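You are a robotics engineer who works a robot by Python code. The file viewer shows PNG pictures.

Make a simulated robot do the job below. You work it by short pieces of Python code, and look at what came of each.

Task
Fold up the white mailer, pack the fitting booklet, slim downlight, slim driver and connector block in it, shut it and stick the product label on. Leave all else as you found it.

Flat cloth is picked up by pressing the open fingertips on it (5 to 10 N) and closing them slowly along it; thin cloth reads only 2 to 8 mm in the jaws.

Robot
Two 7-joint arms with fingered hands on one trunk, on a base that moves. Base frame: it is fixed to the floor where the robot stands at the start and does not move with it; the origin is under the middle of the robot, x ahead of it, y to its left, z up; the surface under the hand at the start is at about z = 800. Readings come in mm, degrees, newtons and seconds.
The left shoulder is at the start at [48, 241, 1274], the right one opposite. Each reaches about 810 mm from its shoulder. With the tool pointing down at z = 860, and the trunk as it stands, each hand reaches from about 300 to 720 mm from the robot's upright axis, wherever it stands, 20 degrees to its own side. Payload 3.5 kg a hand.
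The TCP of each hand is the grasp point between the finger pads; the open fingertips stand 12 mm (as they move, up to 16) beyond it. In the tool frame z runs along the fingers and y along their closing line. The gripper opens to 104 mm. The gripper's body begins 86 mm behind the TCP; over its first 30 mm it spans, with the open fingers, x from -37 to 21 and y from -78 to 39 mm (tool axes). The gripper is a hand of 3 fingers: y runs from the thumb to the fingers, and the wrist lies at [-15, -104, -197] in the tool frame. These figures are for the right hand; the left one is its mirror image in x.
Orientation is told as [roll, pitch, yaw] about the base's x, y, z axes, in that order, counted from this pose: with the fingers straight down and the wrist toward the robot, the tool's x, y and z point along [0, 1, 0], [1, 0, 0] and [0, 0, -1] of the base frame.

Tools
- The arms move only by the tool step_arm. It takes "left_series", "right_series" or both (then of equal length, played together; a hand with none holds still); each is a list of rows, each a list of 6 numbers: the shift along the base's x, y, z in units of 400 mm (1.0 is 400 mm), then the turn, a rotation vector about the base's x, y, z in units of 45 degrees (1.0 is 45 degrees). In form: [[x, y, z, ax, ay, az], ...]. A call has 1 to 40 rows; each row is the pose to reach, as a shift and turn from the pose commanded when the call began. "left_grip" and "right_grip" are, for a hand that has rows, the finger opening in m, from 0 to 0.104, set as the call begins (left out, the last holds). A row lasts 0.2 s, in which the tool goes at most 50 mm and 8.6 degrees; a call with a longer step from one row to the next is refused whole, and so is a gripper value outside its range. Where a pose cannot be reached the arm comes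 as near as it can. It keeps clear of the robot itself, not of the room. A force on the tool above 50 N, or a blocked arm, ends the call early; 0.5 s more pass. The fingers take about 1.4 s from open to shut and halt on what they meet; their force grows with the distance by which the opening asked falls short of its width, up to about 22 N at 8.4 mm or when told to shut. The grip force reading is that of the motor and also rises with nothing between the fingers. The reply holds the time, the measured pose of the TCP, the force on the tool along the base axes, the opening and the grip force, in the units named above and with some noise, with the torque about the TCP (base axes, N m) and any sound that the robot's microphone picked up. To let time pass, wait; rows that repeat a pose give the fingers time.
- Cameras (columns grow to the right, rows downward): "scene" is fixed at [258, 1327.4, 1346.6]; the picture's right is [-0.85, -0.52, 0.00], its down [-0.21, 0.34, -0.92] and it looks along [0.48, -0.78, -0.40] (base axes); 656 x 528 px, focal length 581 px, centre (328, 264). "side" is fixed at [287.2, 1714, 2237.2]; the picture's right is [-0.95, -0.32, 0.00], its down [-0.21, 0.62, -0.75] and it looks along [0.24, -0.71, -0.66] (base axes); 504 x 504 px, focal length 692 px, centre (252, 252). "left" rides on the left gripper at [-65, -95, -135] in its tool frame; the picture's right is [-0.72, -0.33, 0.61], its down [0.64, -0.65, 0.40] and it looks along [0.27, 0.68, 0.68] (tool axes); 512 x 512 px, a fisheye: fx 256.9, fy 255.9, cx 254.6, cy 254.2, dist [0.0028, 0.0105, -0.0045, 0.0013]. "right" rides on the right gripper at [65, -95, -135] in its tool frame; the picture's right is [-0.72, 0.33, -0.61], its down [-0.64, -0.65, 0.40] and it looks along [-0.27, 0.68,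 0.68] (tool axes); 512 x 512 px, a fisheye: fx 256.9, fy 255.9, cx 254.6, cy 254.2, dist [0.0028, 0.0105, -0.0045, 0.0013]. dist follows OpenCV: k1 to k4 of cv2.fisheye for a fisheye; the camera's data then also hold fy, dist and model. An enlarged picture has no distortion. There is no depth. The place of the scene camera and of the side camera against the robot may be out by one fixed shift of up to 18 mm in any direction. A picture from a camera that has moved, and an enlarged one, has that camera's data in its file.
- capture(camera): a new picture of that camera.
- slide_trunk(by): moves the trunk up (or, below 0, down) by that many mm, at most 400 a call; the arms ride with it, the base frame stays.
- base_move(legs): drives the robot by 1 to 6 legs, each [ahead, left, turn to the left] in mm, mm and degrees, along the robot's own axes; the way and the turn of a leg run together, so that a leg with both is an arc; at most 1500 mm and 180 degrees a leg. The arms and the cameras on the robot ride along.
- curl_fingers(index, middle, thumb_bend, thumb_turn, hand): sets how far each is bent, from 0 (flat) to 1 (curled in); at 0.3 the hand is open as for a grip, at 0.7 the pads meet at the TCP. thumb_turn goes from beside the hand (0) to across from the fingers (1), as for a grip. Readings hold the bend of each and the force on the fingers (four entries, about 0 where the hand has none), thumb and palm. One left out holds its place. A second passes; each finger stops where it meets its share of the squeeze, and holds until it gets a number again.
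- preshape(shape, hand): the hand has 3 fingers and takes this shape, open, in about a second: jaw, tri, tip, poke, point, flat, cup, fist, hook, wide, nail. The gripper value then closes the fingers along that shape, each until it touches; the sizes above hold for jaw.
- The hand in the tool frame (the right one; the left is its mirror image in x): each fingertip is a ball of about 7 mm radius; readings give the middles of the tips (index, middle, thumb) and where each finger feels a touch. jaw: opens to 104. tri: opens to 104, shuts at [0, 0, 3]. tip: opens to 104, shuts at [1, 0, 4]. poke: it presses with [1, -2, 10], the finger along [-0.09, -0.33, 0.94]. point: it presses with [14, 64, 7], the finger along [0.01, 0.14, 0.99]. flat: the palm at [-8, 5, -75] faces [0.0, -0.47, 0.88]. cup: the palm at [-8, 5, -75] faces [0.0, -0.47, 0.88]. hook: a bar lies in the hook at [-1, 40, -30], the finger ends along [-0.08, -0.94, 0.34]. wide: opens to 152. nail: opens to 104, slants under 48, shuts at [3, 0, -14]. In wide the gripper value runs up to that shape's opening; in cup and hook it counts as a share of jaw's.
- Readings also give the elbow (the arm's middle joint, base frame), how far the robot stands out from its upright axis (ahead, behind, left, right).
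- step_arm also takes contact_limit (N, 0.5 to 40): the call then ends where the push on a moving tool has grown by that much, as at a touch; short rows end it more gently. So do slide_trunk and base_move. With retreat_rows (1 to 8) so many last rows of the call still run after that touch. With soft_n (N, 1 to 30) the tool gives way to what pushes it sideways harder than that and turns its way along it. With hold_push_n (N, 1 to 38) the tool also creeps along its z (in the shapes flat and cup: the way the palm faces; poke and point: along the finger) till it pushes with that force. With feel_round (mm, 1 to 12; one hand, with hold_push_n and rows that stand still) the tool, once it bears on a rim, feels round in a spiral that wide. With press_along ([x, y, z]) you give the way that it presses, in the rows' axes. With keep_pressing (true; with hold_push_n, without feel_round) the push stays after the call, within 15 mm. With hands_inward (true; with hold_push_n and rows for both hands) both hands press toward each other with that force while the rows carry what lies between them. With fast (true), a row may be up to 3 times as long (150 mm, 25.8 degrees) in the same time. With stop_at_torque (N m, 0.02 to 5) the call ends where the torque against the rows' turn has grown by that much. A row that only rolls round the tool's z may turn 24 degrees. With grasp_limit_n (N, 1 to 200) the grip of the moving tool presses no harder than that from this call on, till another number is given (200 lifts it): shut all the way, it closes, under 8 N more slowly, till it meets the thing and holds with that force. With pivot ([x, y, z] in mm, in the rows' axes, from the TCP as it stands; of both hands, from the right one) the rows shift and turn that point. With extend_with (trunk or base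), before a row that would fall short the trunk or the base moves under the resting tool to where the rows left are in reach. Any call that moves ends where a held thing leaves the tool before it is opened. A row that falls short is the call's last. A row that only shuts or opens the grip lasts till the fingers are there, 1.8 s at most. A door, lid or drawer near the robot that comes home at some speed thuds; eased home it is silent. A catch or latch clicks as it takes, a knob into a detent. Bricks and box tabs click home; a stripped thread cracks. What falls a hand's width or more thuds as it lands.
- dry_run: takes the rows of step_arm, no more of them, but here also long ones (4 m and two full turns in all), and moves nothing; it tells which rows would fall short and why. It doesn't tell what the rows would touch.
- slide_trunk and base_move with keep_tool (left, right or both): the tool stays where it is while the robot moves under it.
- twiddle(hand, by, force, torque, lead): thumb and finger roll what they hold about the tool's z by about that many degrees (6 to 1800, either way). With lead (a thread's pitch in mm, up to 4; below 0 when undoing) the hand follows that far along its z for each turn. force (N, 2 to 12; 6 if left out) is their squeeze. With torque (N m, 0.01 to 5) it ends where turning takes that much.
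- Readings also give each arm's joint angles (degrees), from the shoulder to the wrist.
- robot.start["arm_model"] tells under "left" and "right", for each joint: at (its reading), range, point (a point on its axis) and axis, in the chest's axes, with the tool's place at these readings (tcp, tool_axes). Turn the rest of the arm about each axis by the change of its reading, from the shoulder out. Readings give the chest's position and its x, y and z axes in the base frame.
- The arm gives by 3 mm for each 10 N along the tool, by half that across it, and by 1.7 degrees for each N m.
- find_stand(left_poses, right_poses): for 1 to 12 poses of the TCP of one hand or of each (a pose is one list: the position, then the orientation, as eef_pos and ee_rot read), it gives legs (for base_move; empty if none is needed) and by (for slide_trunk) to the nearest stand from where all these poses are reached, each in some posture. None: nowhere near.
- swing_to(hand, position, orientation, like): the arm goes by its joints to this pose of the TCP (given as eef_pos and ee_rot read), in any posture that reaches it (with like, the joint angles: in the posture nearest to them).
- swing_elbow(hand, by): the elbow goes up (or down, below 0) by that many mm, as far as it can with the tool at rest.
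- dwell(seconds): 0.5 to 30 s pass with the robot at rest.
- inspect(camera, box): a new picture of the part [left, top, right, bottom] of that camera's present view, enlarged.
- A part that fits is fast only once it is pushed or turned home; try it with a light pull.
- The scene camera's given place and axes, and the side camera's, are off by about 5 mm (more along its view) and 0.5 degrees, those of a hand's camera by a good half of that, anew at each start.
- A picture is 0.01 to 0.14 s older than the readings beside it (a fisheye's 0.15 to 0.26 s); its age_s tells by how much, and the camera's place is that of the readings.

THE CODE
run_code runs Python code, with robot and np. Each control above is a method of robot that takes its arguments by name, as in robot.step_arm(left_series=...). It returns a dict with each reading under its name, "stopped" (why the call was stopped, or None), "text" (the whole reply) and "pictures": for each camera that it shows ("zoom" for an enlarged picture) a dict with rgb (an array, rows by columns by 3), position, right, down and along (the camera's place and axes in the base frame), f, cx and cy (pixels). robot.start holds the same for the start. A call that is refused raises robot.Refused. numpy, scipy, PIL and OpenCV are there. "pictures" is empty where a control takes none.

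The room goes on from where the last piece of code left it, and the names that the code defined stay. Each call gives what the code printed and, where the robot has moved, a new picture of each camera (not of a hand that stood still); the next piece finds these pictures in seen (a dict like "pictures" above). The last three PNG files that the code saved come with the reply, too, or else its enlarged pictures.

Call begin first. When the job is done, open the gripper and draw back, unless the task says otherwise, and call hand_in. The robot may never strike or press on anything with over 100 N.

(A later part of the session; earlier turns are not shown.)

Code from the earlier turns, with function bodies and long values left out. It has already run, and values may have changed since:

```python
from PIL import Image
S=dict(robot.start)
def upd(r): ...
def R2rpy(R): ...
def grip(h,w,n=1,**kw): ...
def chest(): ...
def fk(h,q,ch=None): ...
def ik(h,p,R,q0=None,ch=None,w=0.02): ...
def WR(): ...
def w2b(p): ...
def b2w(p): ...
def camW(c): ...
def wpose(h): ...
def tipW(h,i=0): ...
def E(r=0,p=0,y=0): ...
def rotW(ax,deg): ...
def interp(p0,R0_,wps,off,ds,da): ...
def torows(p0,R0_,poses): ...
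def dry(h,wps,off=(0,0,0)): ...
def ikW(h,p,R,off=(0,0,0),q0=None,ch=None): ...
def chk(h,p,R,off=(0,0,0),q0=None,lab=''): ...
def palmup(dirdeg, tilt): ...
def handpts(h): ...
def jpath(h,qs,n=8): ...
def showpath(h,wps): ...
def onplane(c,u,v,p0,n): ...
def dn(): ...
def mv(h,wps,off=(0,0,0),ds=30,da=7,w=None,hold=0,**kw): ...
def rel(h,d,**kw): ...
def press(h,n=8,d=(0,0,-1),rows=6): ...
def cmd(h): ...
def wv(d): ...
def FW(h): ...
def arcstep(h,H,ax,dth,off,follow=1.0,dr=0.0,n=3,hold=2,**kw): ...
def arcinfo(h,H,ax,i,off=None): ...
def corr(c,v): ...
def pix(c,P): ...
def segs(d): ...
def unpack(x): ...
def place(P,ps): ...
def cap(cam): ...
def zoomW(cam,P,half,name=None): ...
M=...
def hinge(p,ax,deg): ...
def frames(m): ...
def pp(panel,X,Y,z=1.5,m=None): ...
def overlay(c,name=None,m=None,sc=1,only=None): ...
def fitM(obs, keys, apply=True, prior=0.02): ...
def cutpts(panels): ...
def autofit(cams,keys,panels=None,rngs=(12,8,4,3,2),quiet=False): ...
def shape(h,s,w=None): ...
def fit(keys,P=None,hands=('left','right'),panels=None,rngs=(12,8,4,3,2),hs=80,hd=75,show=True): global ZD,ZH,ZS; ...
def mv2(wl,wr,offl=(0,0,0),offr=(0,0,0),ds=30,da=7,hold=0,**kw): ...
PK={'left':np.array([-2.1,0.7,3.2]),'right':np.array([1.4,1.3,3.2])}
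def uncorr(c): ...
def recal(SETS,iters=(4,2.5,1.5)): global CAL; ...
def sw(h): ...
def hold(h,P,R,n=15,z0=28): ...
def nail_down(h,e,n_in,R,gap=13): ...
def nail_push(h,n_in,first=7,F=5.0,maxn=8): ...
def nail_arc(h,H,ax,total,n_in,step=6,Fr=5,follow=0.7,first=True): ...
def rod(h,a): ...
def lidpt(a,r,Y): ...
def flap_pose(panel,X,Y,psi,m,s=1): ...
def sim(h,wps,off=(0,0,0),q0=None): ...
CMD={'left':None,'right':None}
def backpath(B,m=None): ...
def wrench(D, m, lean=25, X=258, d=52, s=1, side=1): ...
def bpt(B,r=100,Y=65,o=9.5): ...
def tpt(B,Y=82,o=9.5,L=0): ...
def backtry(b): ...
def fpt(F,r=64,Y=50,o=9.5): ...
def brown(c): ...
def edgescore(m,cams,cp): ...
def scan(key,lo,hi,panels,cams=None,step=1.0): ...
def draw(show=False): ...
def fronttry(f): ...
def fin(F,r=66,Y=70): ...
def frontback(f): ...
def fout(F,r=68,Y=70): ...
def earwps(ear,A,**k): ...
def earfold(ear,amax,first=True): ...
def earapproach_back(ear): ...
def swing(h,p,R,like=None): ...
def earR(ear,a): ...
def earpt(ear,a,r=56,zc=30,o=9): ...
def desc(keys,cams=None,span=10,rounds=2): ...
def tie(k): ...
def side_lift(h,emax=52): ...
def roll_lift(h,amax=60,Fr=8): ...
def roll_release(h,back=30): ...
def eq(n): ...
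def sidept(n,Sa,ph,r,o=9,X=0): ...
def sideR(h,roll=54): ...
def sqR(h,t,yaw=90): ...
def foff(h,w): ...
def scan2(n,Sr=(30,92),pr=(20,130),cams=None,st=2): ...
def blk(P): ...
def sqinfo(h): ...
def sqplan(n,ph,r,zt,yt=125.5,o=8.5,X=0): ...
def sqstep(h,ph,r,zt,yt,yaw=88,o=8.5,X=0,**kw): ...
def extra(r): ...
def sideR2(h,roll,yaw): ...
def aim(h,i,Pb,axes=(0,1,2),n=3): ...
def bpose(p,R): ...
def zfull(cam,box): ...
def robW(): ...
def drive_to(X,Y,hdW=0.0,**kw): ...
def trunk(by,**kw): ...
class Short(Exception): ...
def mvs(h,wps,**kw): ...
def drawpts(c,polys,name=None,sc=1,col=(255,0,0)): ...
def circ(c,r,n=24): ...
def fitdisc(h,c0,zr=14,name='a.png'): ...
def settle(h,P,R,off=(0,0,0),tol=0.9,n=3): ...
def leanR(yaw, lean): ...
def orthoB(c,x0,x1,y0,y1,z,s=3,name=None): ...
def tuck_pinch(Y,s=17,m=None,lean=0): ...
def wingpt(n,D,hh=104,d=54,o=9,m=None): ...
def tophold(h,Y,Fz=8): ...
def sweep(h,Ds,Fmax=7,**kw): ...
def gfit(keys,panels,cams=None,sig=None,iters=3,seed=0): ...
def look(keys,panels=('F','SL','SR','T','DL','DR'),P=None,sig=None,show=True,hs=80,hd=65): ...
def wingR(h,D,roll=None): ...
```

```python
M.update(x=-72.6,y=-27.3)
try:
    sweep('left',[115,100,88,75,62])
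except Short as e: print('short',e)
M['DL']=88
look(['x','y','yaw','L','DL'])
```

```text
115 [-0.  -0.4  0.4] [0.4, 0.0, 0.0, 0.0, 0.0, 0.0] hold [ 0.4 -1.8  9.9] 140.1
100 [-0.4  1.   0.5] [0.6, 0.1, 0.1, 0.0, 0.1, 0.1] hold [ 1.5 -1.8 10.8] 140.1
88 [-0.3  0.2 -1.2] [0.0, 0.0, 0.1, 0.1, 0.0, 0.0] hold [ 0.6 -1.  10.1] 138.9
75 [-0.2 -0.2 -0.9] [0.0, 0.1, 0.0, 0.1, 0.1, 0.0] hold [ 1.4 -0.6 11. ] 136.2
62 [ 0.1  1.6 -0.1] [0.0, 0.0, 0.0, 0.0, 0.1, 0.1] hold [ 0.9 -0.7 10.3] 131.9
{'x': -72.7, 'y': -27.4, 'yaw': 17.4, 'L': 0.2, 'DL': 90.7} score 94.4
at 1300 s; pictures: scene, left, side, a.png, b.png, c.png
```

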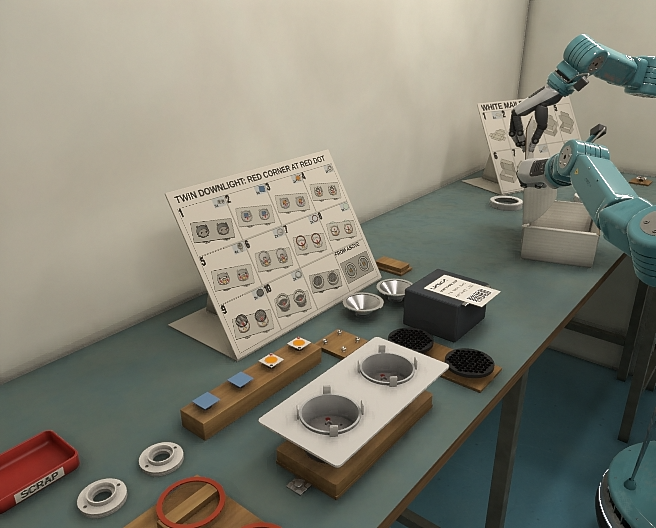

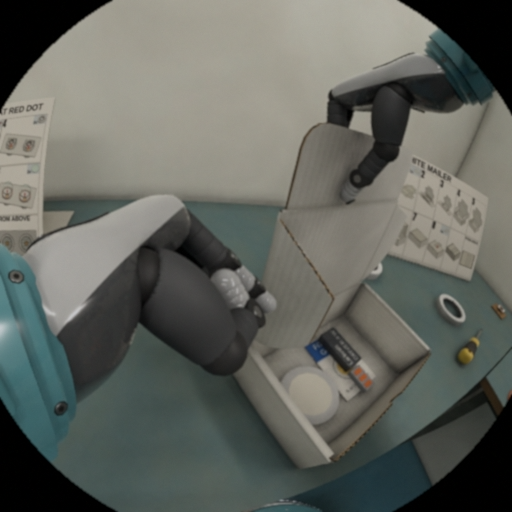

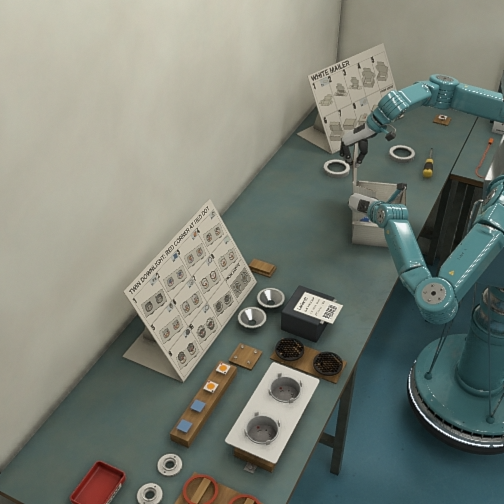

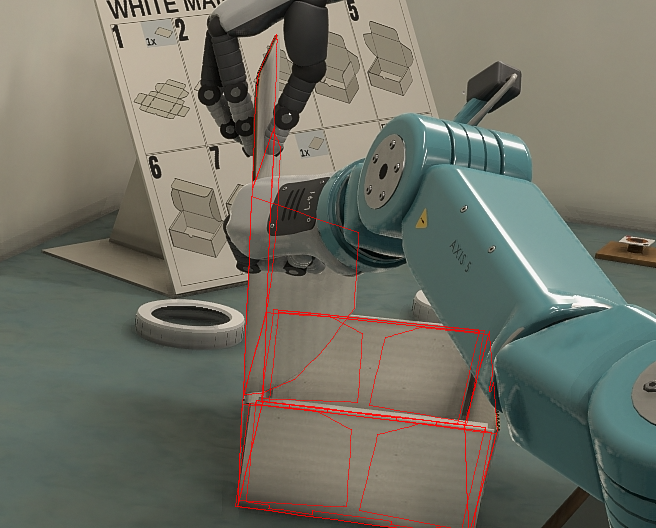

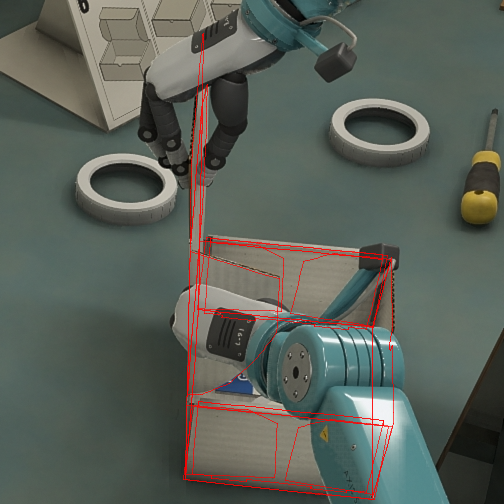

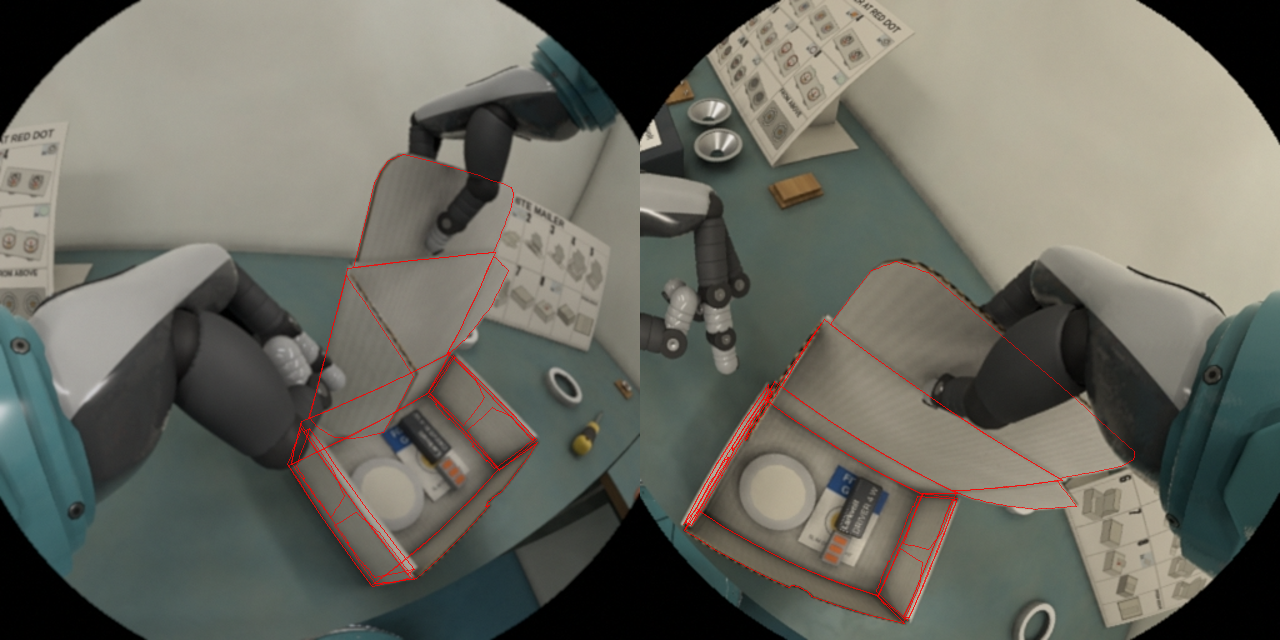

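```python
CMD['right']=None
rel('right',[0,0,0],w=50,hold=5); sw('right')
p,R=wpose('right'); CMD['right']=None
mvs('right',[(p+R@[0,0,-95],R)],ds=15); sw('right')
# left hand back
p,R=cmd('left')
mvs('left',[(p+[0,45,20],R),(p+[10,70,130],R)],ds=20); sw('left')
P_,R_=tuck_pinch(-35)
print(P_,R2rpy(R_))
chk('left',P_,R_,(0,0,3)); chk('left',P_+R_@[0,0,-80],R_,(0,0,3))
q=None
for D in [-30,0,30,60,90,110,127]:
    q=chk('right',wingpt('R',D),wingR('right',D),PK['right'],q0=q,lab=str(D)+str(wingpt('R',D).round(0)))
```

```text
right [12.3, 34.4, 240.1] rpy [0.4, 3.5, 15.3] F [0.2, -0.4, -0.2] w 48.0 tips [[41.8, 48.0, 234.9], [45.6, 31.8, 233.7], [-19.8, 25.2, 238.9]] ff [0.1, 0.1, 0.0, 0.1] q [98, 9, -78, 88, 60, -86, 62] elb [-152.0, -269.0, 383.0]
right [19.4, 34.8, 333.8] rpy [0.4, 3.5, 15.3] F [-0.3, -0.0, -0.3] w 48.0 tips [[48.9, 48.4, 328.6], [52.7, 32.3, 327.4], [-12.7, 25.6, 332.6]] ff [0.0, 0.0, 0.1, 0.1] q [107, 6, -71, 79, 66, -93, 55] elb [-153.0, -249.0, 434.0]
left [-58.0, 194.7, 317.0] rpy [-54.4, 0.0, 4.0] F [0.3, 0.2, -0.1] w 0.1 tips [[-57.9, 190.0, 317.2], [-64.7, 236.8, 337.4], [-62.3, 224.7, 346.0]] ff [0.0, 0.0, 0.1, 0.0] q [46, 74, -21, 128, 87, -49, 70] elb [-376.0, 518.0, 319.0]
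[ 29.96347421 -31.87376206 242.8020356 ] [-1.59027734e-15  5.34997164e+00  1.74277261e+01]
 left err 0.0 0.0 q [  96.    0.  -72.   77.   50. -106.   83.] elbow [-152.  208.  373.] wrist [-56. -43. 452.]
 left err 0.0 0.0 q [ 106.   -2.  -69.   68.   56. -108.   77.] elbow [-158.  195.  427.] wrist [-49. -41. 532.]
-30[  92. -131.  180.] right err 0.1 0.0 q [ 81.  14. -35.  21. 100. -87. -22.] elbow [-164. -306.  310.] wrist [ 113. -333.  282.]
0[  71. -150.  182.] right err 0.0 0.0 q [ 72.  22. -34.  41. 102. -86. -13.] elbow [-187. -348.  273.] wrist [  93. -352.  284.]
30[  43. -156.  185.] right err 0.0 0.0 q [ 63.  30. -31.  62. 103. -81.  -2.] elbow [-221. -386.  241.] wrist [  54. -359.  286.]
60[  16. -147.  187.] right err 0.0 0.0 q [ 55.  35. -30.  77. 102. -75.   7.] elbow [-249. -408.  222.] wrist [  17. -350.  288.]
90[  -2. -126.  188.] right err 0.0 0.0 q [ 50.  40. -30.  98.  88. -66.  25.] elbow [-275. -429.  213.] wrist [ -38. -315.  309.]
110[  -8. -108.  188.] right err 0.0 0.0 q [ 48.  40. -31. 106.  77. -63.  38.] elbow [-280. -429.  208.] wrist [ -64. -287.  315.]
127[ -7. -92. 187.] right err 0.0 0.0 q [ 47.  38. -32. 110.  68. -62.  48.] elbow [-281. -423.  200.] wrist [ -79. -265.  314.]
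at 1307 s; pictures: scene, right, left, side
```

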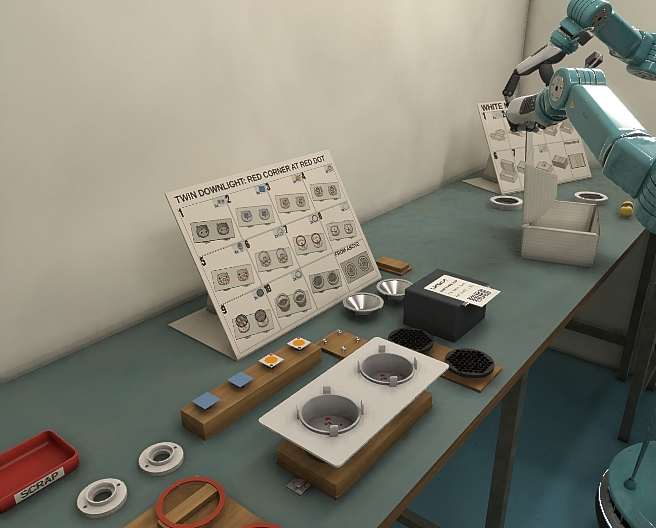

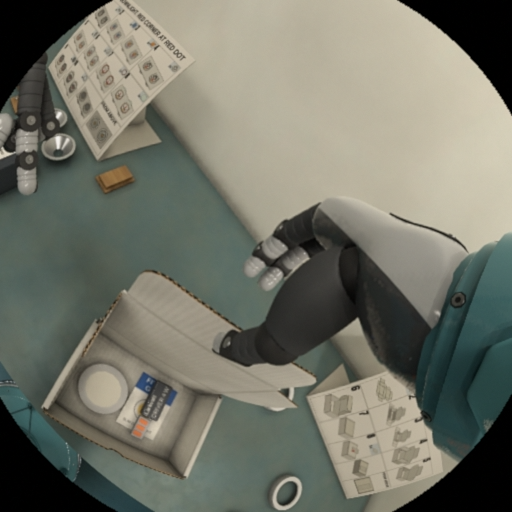

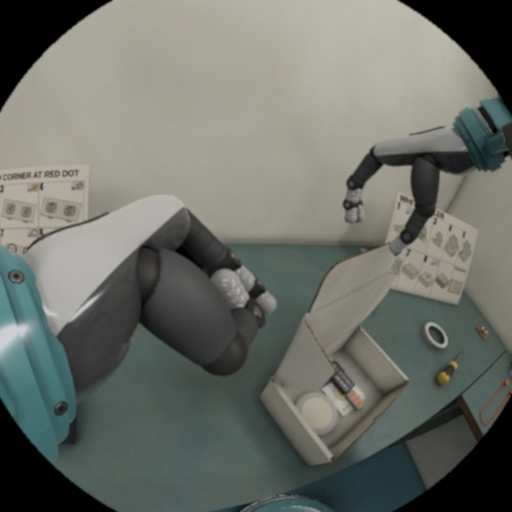

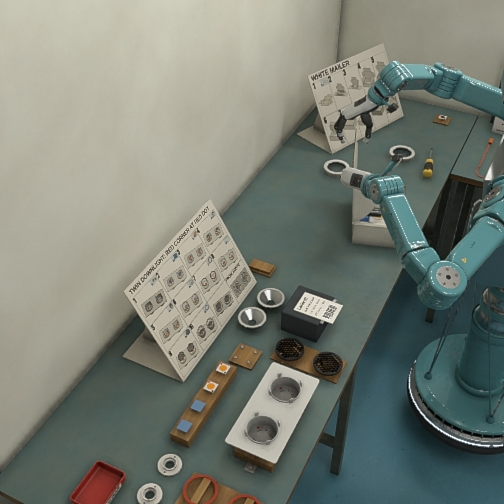

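```python
def wingR(h,D,roll=None):
    s=1 if h=='left' else -1; roll=np.interp(D,[60,100],[55,46]) if roll is None else roll
    yw=np.interp(D,[0,60,135],[-20,-14,8] if h=='left' else [-5,-2,8])
    return rotW([0,0,1],M['yaw']+s*yw)@rod(h,roll)
q=None
for D in [-30,0,30,60,90,110,127]:
    q=chk('right',wingpt('R',D),wingR('right',D),PK['right'],q0=q,lab=str(D)+str(wingpt('R',D).round(0)))
p,R=cmd('right')
Pa=wingpt('R',-30)+[-10,-70,110]
wps=[(p+[-10,-120,25],R),(Pa+[-30,0,50],wingR('right',0,30)),(Pa,wingR('right',-30))]
sim('right',wps); showpath('right',wps)
print({k:S[k] for k in S if 'stand' in k or 'robot' in k})
```

```text
-30[  92. -131.  180.] right err 0.0 0.0 q [ 63.  27. -33.  61.  97. -69.   5.] elbow [-213. -371.  239.] wrist [  60. -332.  282.]
0[  71. -150.  182.] right err 0.0 0.0 q [ 60.  32. -32.  68.  98. -69.   8.] elbow [-232. -394.  231.] wrist [  39. -351.  284.]
30[  43. -156.  185.] right err 0.0 0.0 q [ 54.  37. -30.  80.  98. -66.  14.] elbow [-258. -418.  220.] wrist [   7. -356.  286.]
60[  16. -147.  187.] right err 0.0 0.0 q [ 49.  41. -29.  91.  96. -62.  21.] elbow [-280. -434.  213.] wrist [ -25. -346.  288.]
90[  -2. -126.  188.] right err 0.0 0.0 q [ 47.  43. -31. 104.  82. -60.  36.] elbow [-288. -442.  214.] wrist [ -62. -309.  309.]
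110[  -8. -108.  188.] right err 0.0 0.0 q [ 48.  42. -33. 109.  73. -60.  45.] elbow [-285. -437.  211.] wrist [ -77. -283.  315.]
127[ -7. -92. 187.] right err 0.0 0.0 q [ 48.  40. -34. 111.  67. -60.  51.] elbow [-281. -429.  206.] wrist [ -83. -264.  314.]
[  9. -85. 358.] [ 0.  4. 15.] err 0.0 0.0 q [107.  25. -65.  94.  72. -97.  50.] elb [-173. -352.  430.] wr [ -75. -126.  562.]
[  52. -201.  340.] [30.  0. 22.] err 0.0 0.0 q [ 88.  43. -47.  81.  93. -81.  22.] elb [-219. -439.  355.] wr [  -2. -344.  503.]
[  82. -201.  290.] [55.  0. 22.] err 0.0 0.0 q [ 76.  38. -38.  63. 107. -76.  11.] elb [-214. -418.  302.] wr [  50. -398.  391.]
[  9. -85. 358.] [ 0.  4. 15.] cam [-91. -46. 499.] wrist [ -75. -125.  561.]
[  52. -201.  340.] [30.  0. 22.] cam [ -32. -248.  490.] wrist [  -2. -344.  503.]
[  82. -201.  290.] [55.  0. 22.] cam [  22. -305.  421.] wrist [  51. -398.  391.]
{'robot x, y, heading': [36.8, -20.8, -7.3], 'stands out': [617.0, 240.0, 601.0, 311.0]}
at 1307 s; pictures: none, as the robot has not moved
```

```python
mvs('right',wps[:2],ds=30)
shape('right','poke',0)
CMD['right']=None
mvs('right',[(Pa+[0,10,-30],wingR('right',-30))],off=PK['right']); sw('right')
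shape('left','jaw',50); CMD['left']=None
P_,R_=tuck_pinch(-35)
p,R=cmd('left')
wl=[(np.array([-30,130,370.]),rotW([0,0,1],10)@rod('left',25)),(P_+R_@[0,0,-105],R_)]
sim('left',wl)
mvs('left',wl,ds=30); sw('left')
look(['x','y','yaw','L','DL','T'])
```

```text
right [80.8, -194.8, 259.3] rpy [55.3, 0.1, 22.6] F [-0.4, -0.5, -0.5] w 0.0 tips [[79.8, -190.8, 258.4], [93.2, -236.9, 278.7], [89.0, -224.2, 287.2]] ff [0.0, 0.0, 0.1, 0.0] q [74, 39, -43, 63, 111, -72, 8] elb [-222.0, -423.0, 293.0]
[-30. 130. 370.] [-25.   0.  10.] err 0.0 0.0 q [ 92.  42. -46. 118.  69. -99.  83.] elb [-215.  419.  370.] wr [-150.  208.  542.]
[ 39. -29. 347.] [-0.  5. 17.] err 0.0 0.0 q [ 109.   -3.  -68.   65.   57. -109.   75.] elb [-161.  190.  442.] wr [-47. -40. 554.]
left [40.0, -32.9, 348.9] rpy [-0.2, 5.4, 17.2] F [0.1, -0.7, 0.1] w 49.6 tips [[71.9, -28.8, 342.0], [66.6, -13.3, 341.8], [8.0, -43.0, 348.9]] ff [0.1, 0.1, 0.1, 0.0] q [116, -2, -79, 64, 69, -102, 78] elb [-166.0, 197.0, 468.0]
{'x': -72.8, 'y': -28.7, 'yaw': 17.7, 'L': -0.0, 'DL': 91.9, 'T': -0.6} score 97.8
at 1319 s; pictures: scene, right, left, side, a.png, b.png, c.png
```

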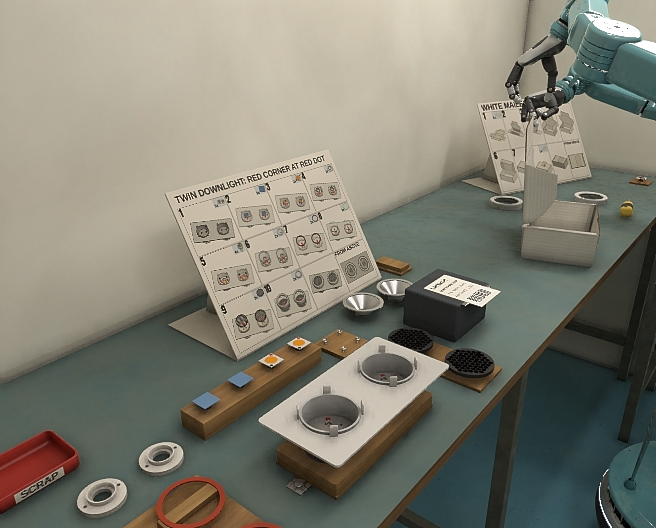

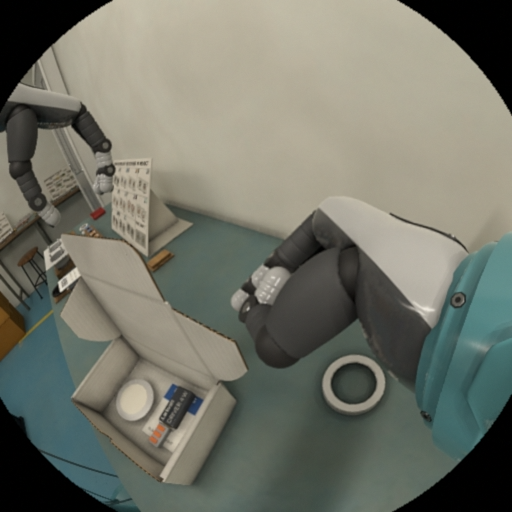

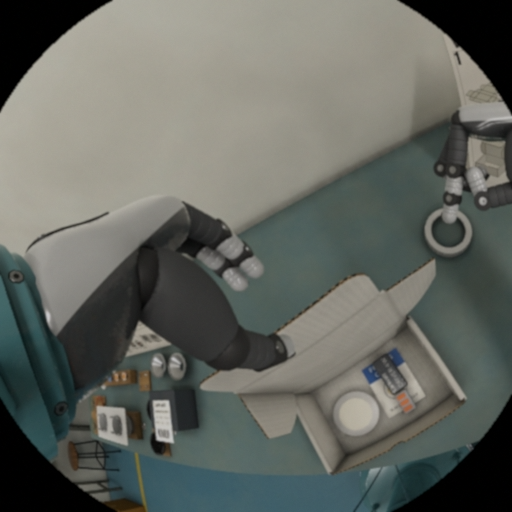

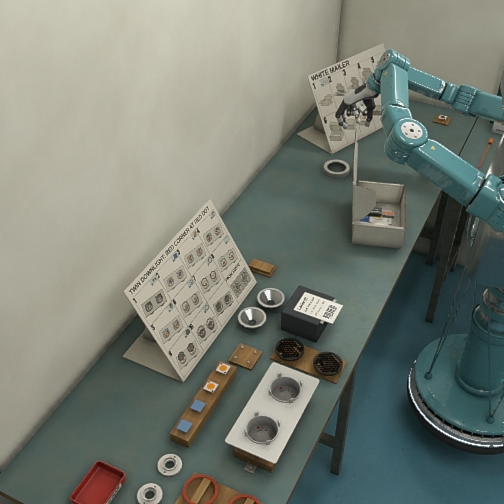

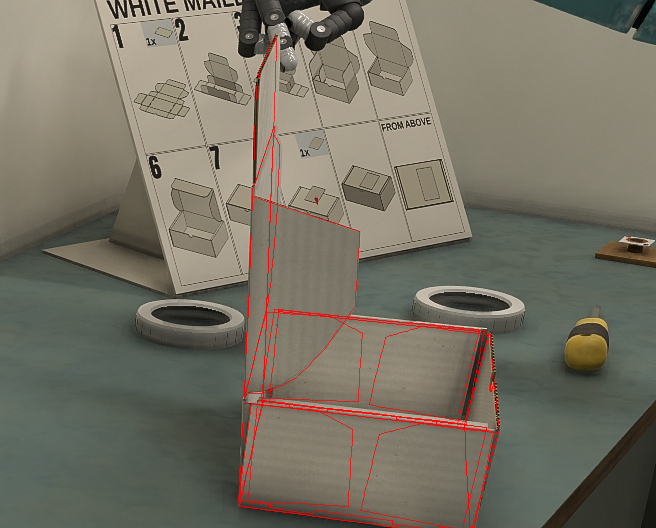

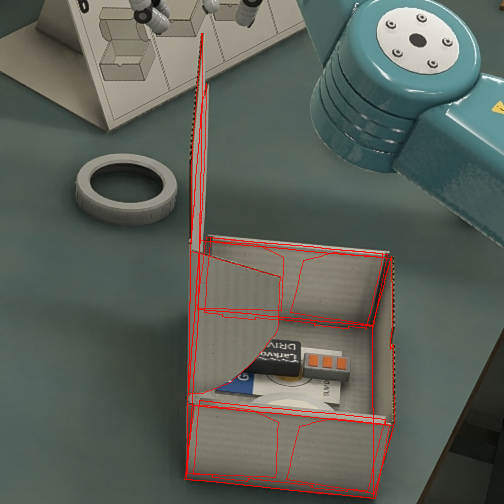

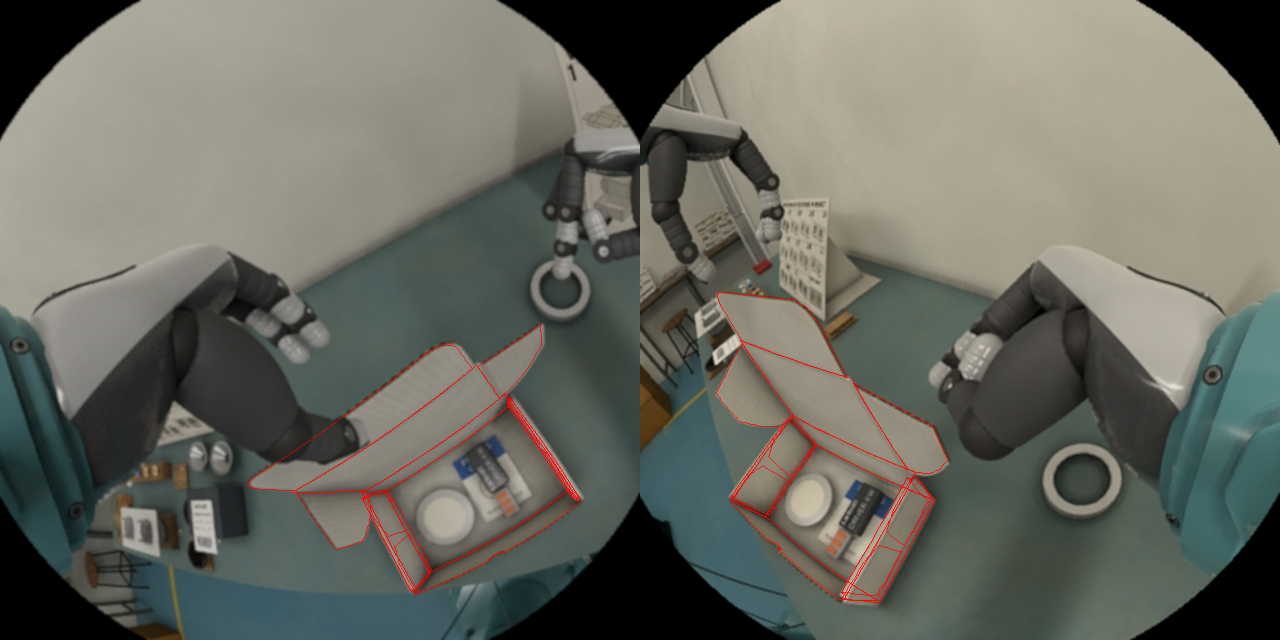

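```python
tophold('left',-35)
press('left',11); sw('left')
look(['x','y','yaw','L','T'])
```

```text
left [30.5, -30.4, 244.1] rpy [0.2, 5.5, 17.8] F [-0.9, 0.1, 0.4] w 0.3 tips [[35.8, -34.2, 239.2], [31.1, -20.1, 239.9], [23.3, -32.9, 242.7]] ff [14.2, 7.0, 21.2, 0.0] q [104, 2, -84, 77, 62, -97, 88] elb [-156.0, 215.0, 417.0]
left [29.1, -30.3, 243.4] rpy [0.0, 5.2, 17.8] F [1.0, 0.1, 9.9] w 0.3 tips [[34.8, -34.8, 238.8], [29.7, -20.0, 239.1], [21.9, -32.8, 242.0]] ff [15.6, 7.9, 23.4, 0.1] q [104, 2, -84, 77, 62, -97, 89] elb [-152.0, 215.0, 415.0]
left [29.5, -30.2, 243.3] rpy [-0.1, 5.1, 17.8] F [0.5, 0.7, 10.8] w 0.3 tips [[35.2, -34.8, 238.7], [30.1, -19.9, 239.0], [22.3, -32.7, 241.9]] ff [15.6, 8.1, 23.6, 0.0] q [104, 2, -84, 77, 62, -97, 89] elb [-152.0, 215.0, 415.0]
{'x': -72.0, 'y': -30.3, 'yaw': 17.5, 'L': 0.1, 'T': 1.2} score 109.2
at 1331 s; pictures: scene, left, side, a.png, b.png, c.png
```

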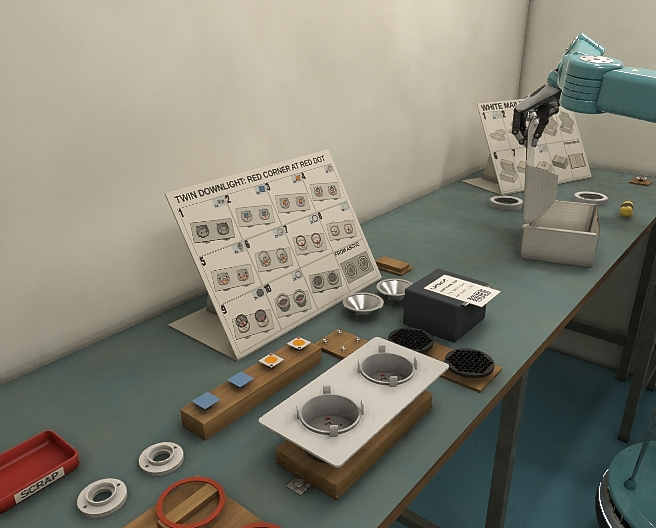

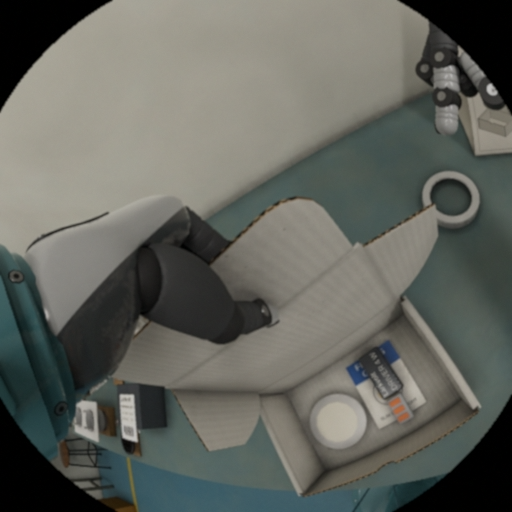

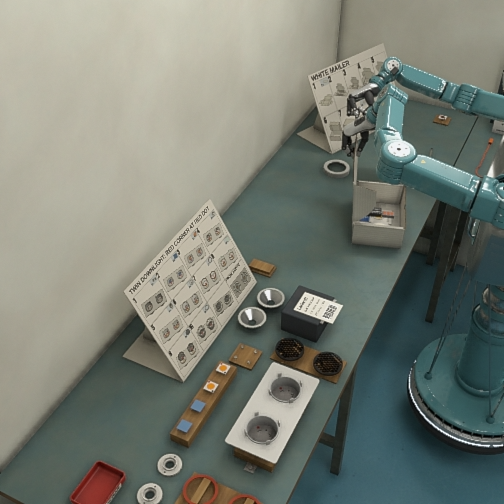

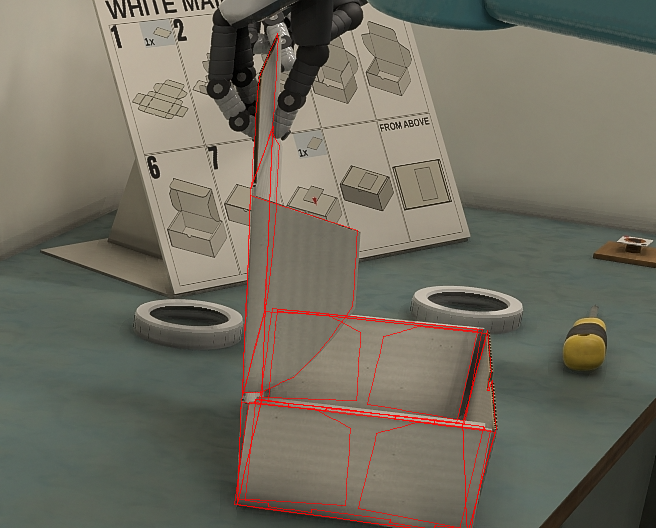

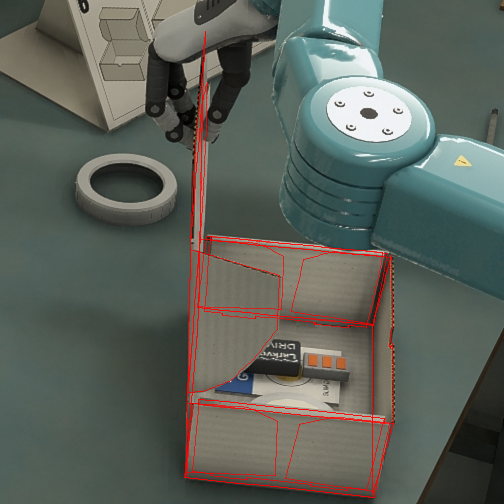

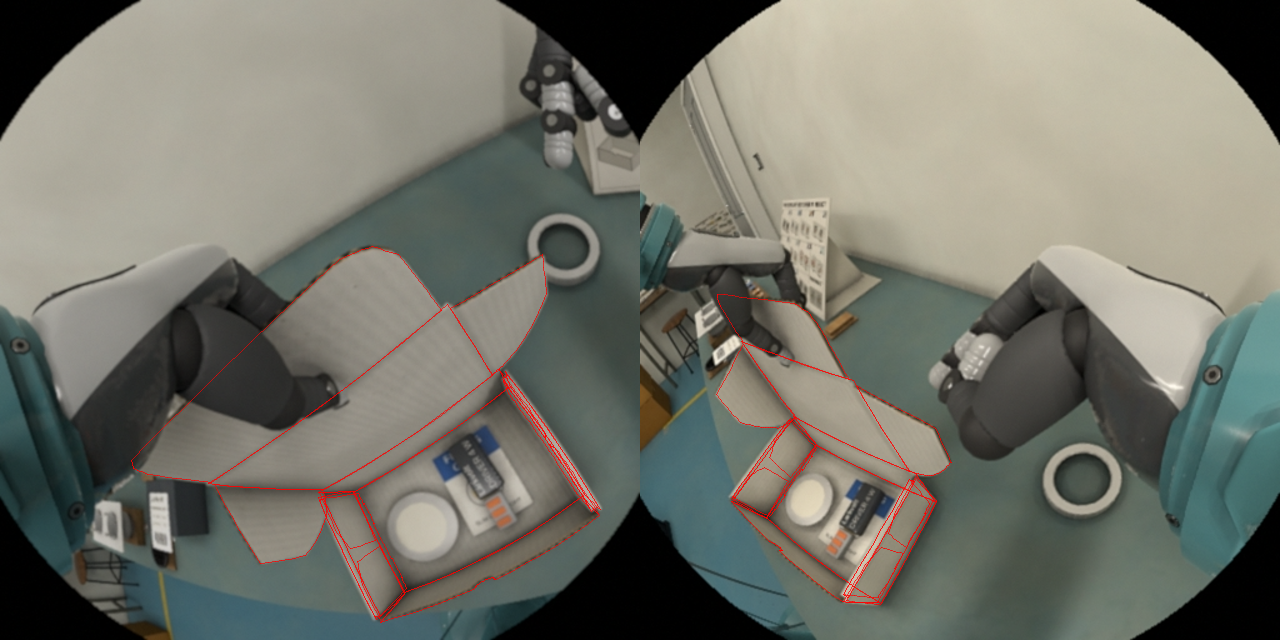

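```python
M['T']=0.5; M['y']=-29.5
try:
    mvs('right',[(wingpt('R',-30)+[5,-20,25],wingR('right',-30)),(wingpt('R',-25),wingR('right',-25))],off=PK['right'],ds=15); sw('right')
    sweep('right',[-10,0,10,20,30,45,60])
except Short as e: print('short',e)
M['DR']=58
look(['x','y','yaw','L','DR'])
```

```text
right [90.3, -141.6, 181.8] rpy [55.1, 0.2, 22.5] F [0.1, 0.9, 0.1] w 0.0 tips [[89.2, -137.6, 180.9], [102.6, -183.7, 201.4], [98.4, -170.9, 209.8]] ff [0.0, 0.0, 0.0, 0.0] q [67, 31, -45, 59, 108, -64, 2] elb [-215.0, -389.0, 264.0]
-10 [ 1.4 -0.9  1.1] [0.0, 0.1, 0.0, 0.0, 1.0, 0.0] hold [-0.   1.9 10.4] 63.2
0 [-1.2  0.   0.5] [0.0, 0.0, 0.0, 0.0, 0.1, 0.0] hold [ 0.5  1.  11.1] 66.7
10 [ 0.7  0.5 -0.8] [1.1, 0.0, 0.0, 0.1, 0.1, 0.0] hold [-0.5  1.7 11.4] 70.4
20 [ 2.   0.5 -1.2] [2.2, 0.1, 0.1, 0.1, 0.0, 0.0] hold [-0.3 -0.1 11.1] 74.6
30 [2.5 2.  0.4] [2.6, 0.0, 0.0, 0.0, 0.0, 0.0] hold [-1.3  1.1 11.2] 78.8
45 [ 1.2 -1.6 -0.3] [1.9, 0.1, 0.1, 0.0, 0.0, 0.0] hold [-0.3  0.1 11.3] 84.1
60 [ 2.3 -0.8  0.8] [2.3, 0.1, 0.0, 0.0, 0.0, 0.0] hold [-0.2  0.5 11.4] 89.1
{'x': -72.2, 'y': -29.6, 'yaw': 17.5, 'L': 0.5, 'DR': 45.9} score 119.6
at 1342 s; pictures: scene, right, side, a.png, b.png, c.png
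```

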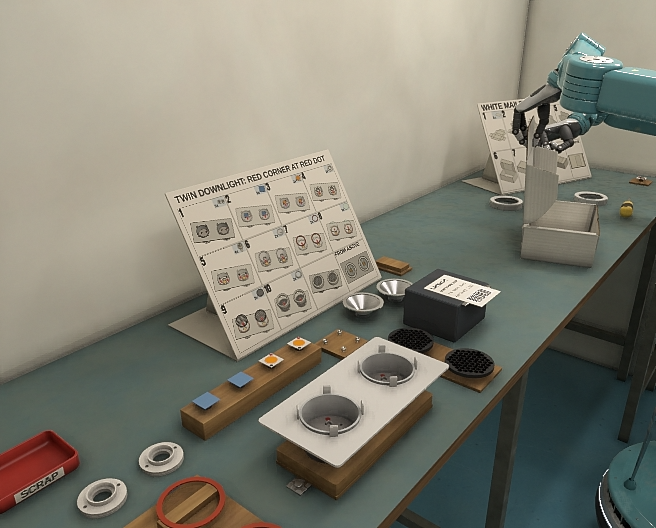

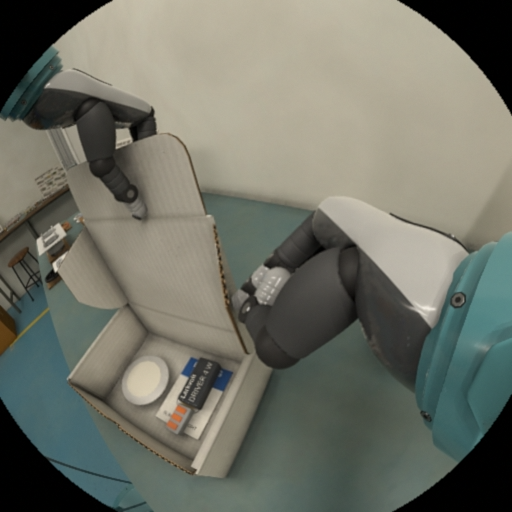

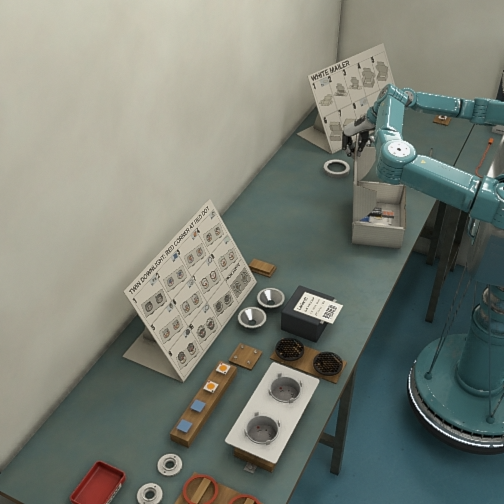

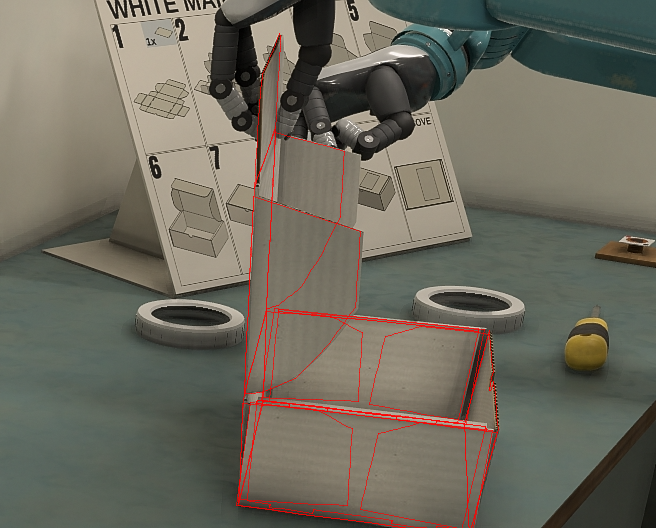

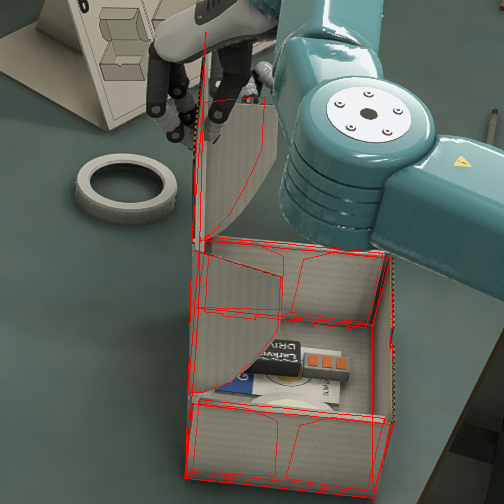

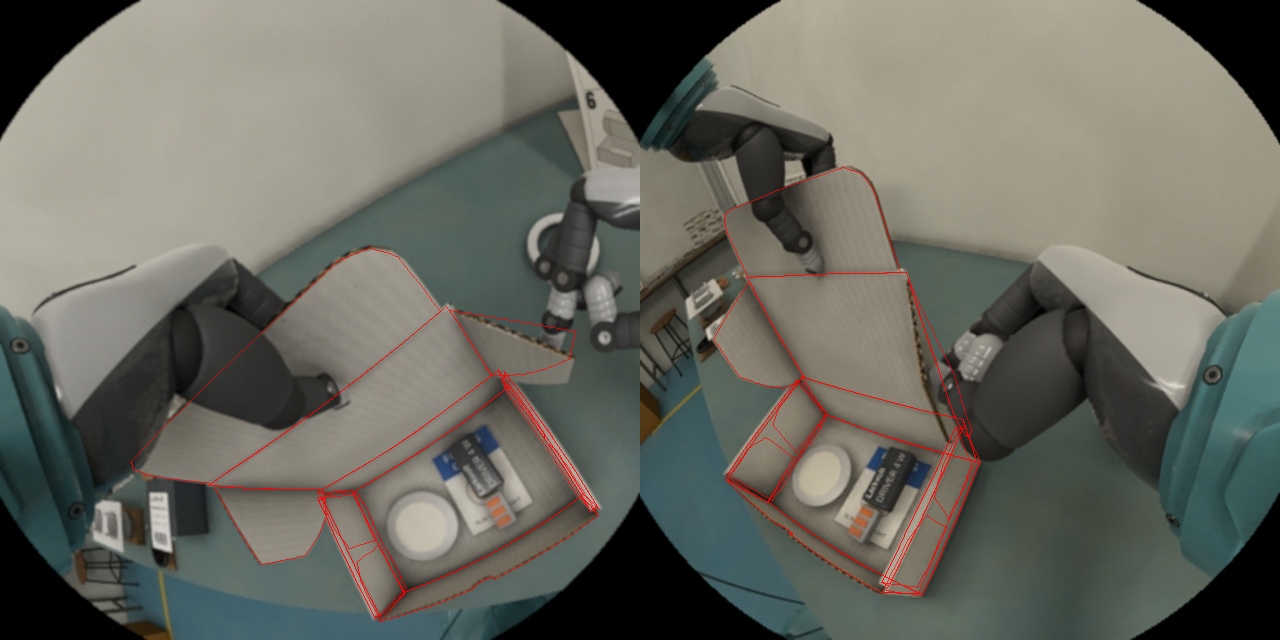

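```python
try:
    sweep('right',[75,90,102,112,119,125])
    M['DR']=123; look(['x','y','yaw','L'],panels=('F','SL','SR','T','DL'),show=True)
    import shutil; shutil.copy('c.png','d.png')
    sweep('right',[112,98,85,72,62])
except Short as e: print('short',e)
M['DR']=88
look(['x','y','yaw','L','DR'])
Image.open('d.png').save('a.png')
```

```text
75 [ 1.9 -1.   0.4] [1.9, 0.0, 0.0, 0.0, 0.0, 0.1] hold [-0.   0.3 10.2] 96.9
90 [ 0.8 -1.1  1. ] [2.0, 0.0, 0.1, 0.0, 0.0, 0.0] hold [ 0.5 -0.2 10.3] 102.8
102 [ 0.5 -2.   0.1] [1.7, 0.0, 0.0, 0.0, 0.0, 0.0] hold [ 0.4  0.3 11. ] 106.4
112 [-1.5 -1.6 -0.7] [1.7, 0.0, 0.0, 0.0, 0.0, 0.0] hold [ 1.8 -1.1 10.3] 108.3
119 [-1.7 -1.4 -0.3] [1.8, 0.0, 0.1, 0.0, 0.0, 0.1] hold [ 3.4 -0.5 11.4] 109.2
125 [ 0.6 -1.9 -0.6] [1.7, 0.0, 0.0, 0.1, 0.0, 0.1] hold [ 2.3 -0.7 11.4] 109.7
{'x': -72.2, 'y': -29.6, 'yaw': 17.5, 'L': 0.5} score 96.2
112 [ 0.  -1.  -0.1] [0.4, 0.0, 0.1, 0.0, 0.0, 0.1] hold [ 1.2 -1.6 10.9] 108.3
98 [0.2 0.3 0.2] [0.6, 0.0, 0.0, 0.0, 0.0, 0.0] hold [ 0.8 -0.3 10. ] 105.8
85 [ 0.2  0.6 -0.5] [0.0, 0.1, 0.0, 0.1, 0.1, 0.1] hold [ 1.2 -1.6 10.5] 101.2
72 [ 0.4  1.1 -1. ] [0.0, 0.1, 0.1, 0.0, 0.0, 0.0] hold [ 0.9 -2.1 10.9] 95.3
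62 [-0.1 -1.  -0.2] [0.0, 0.0, 0.0, 0.0, 0.0, 0.0] hold [ 0.5 -0.9 11.8] 91.0
{'x': -72.0, 'y': -30.2, 'yaw': 17.5, 'L': 0.3, 'DR': 87.3} score 110.8
at 1356 s; pictures: scene, side, b.png, c.png, a.png
```

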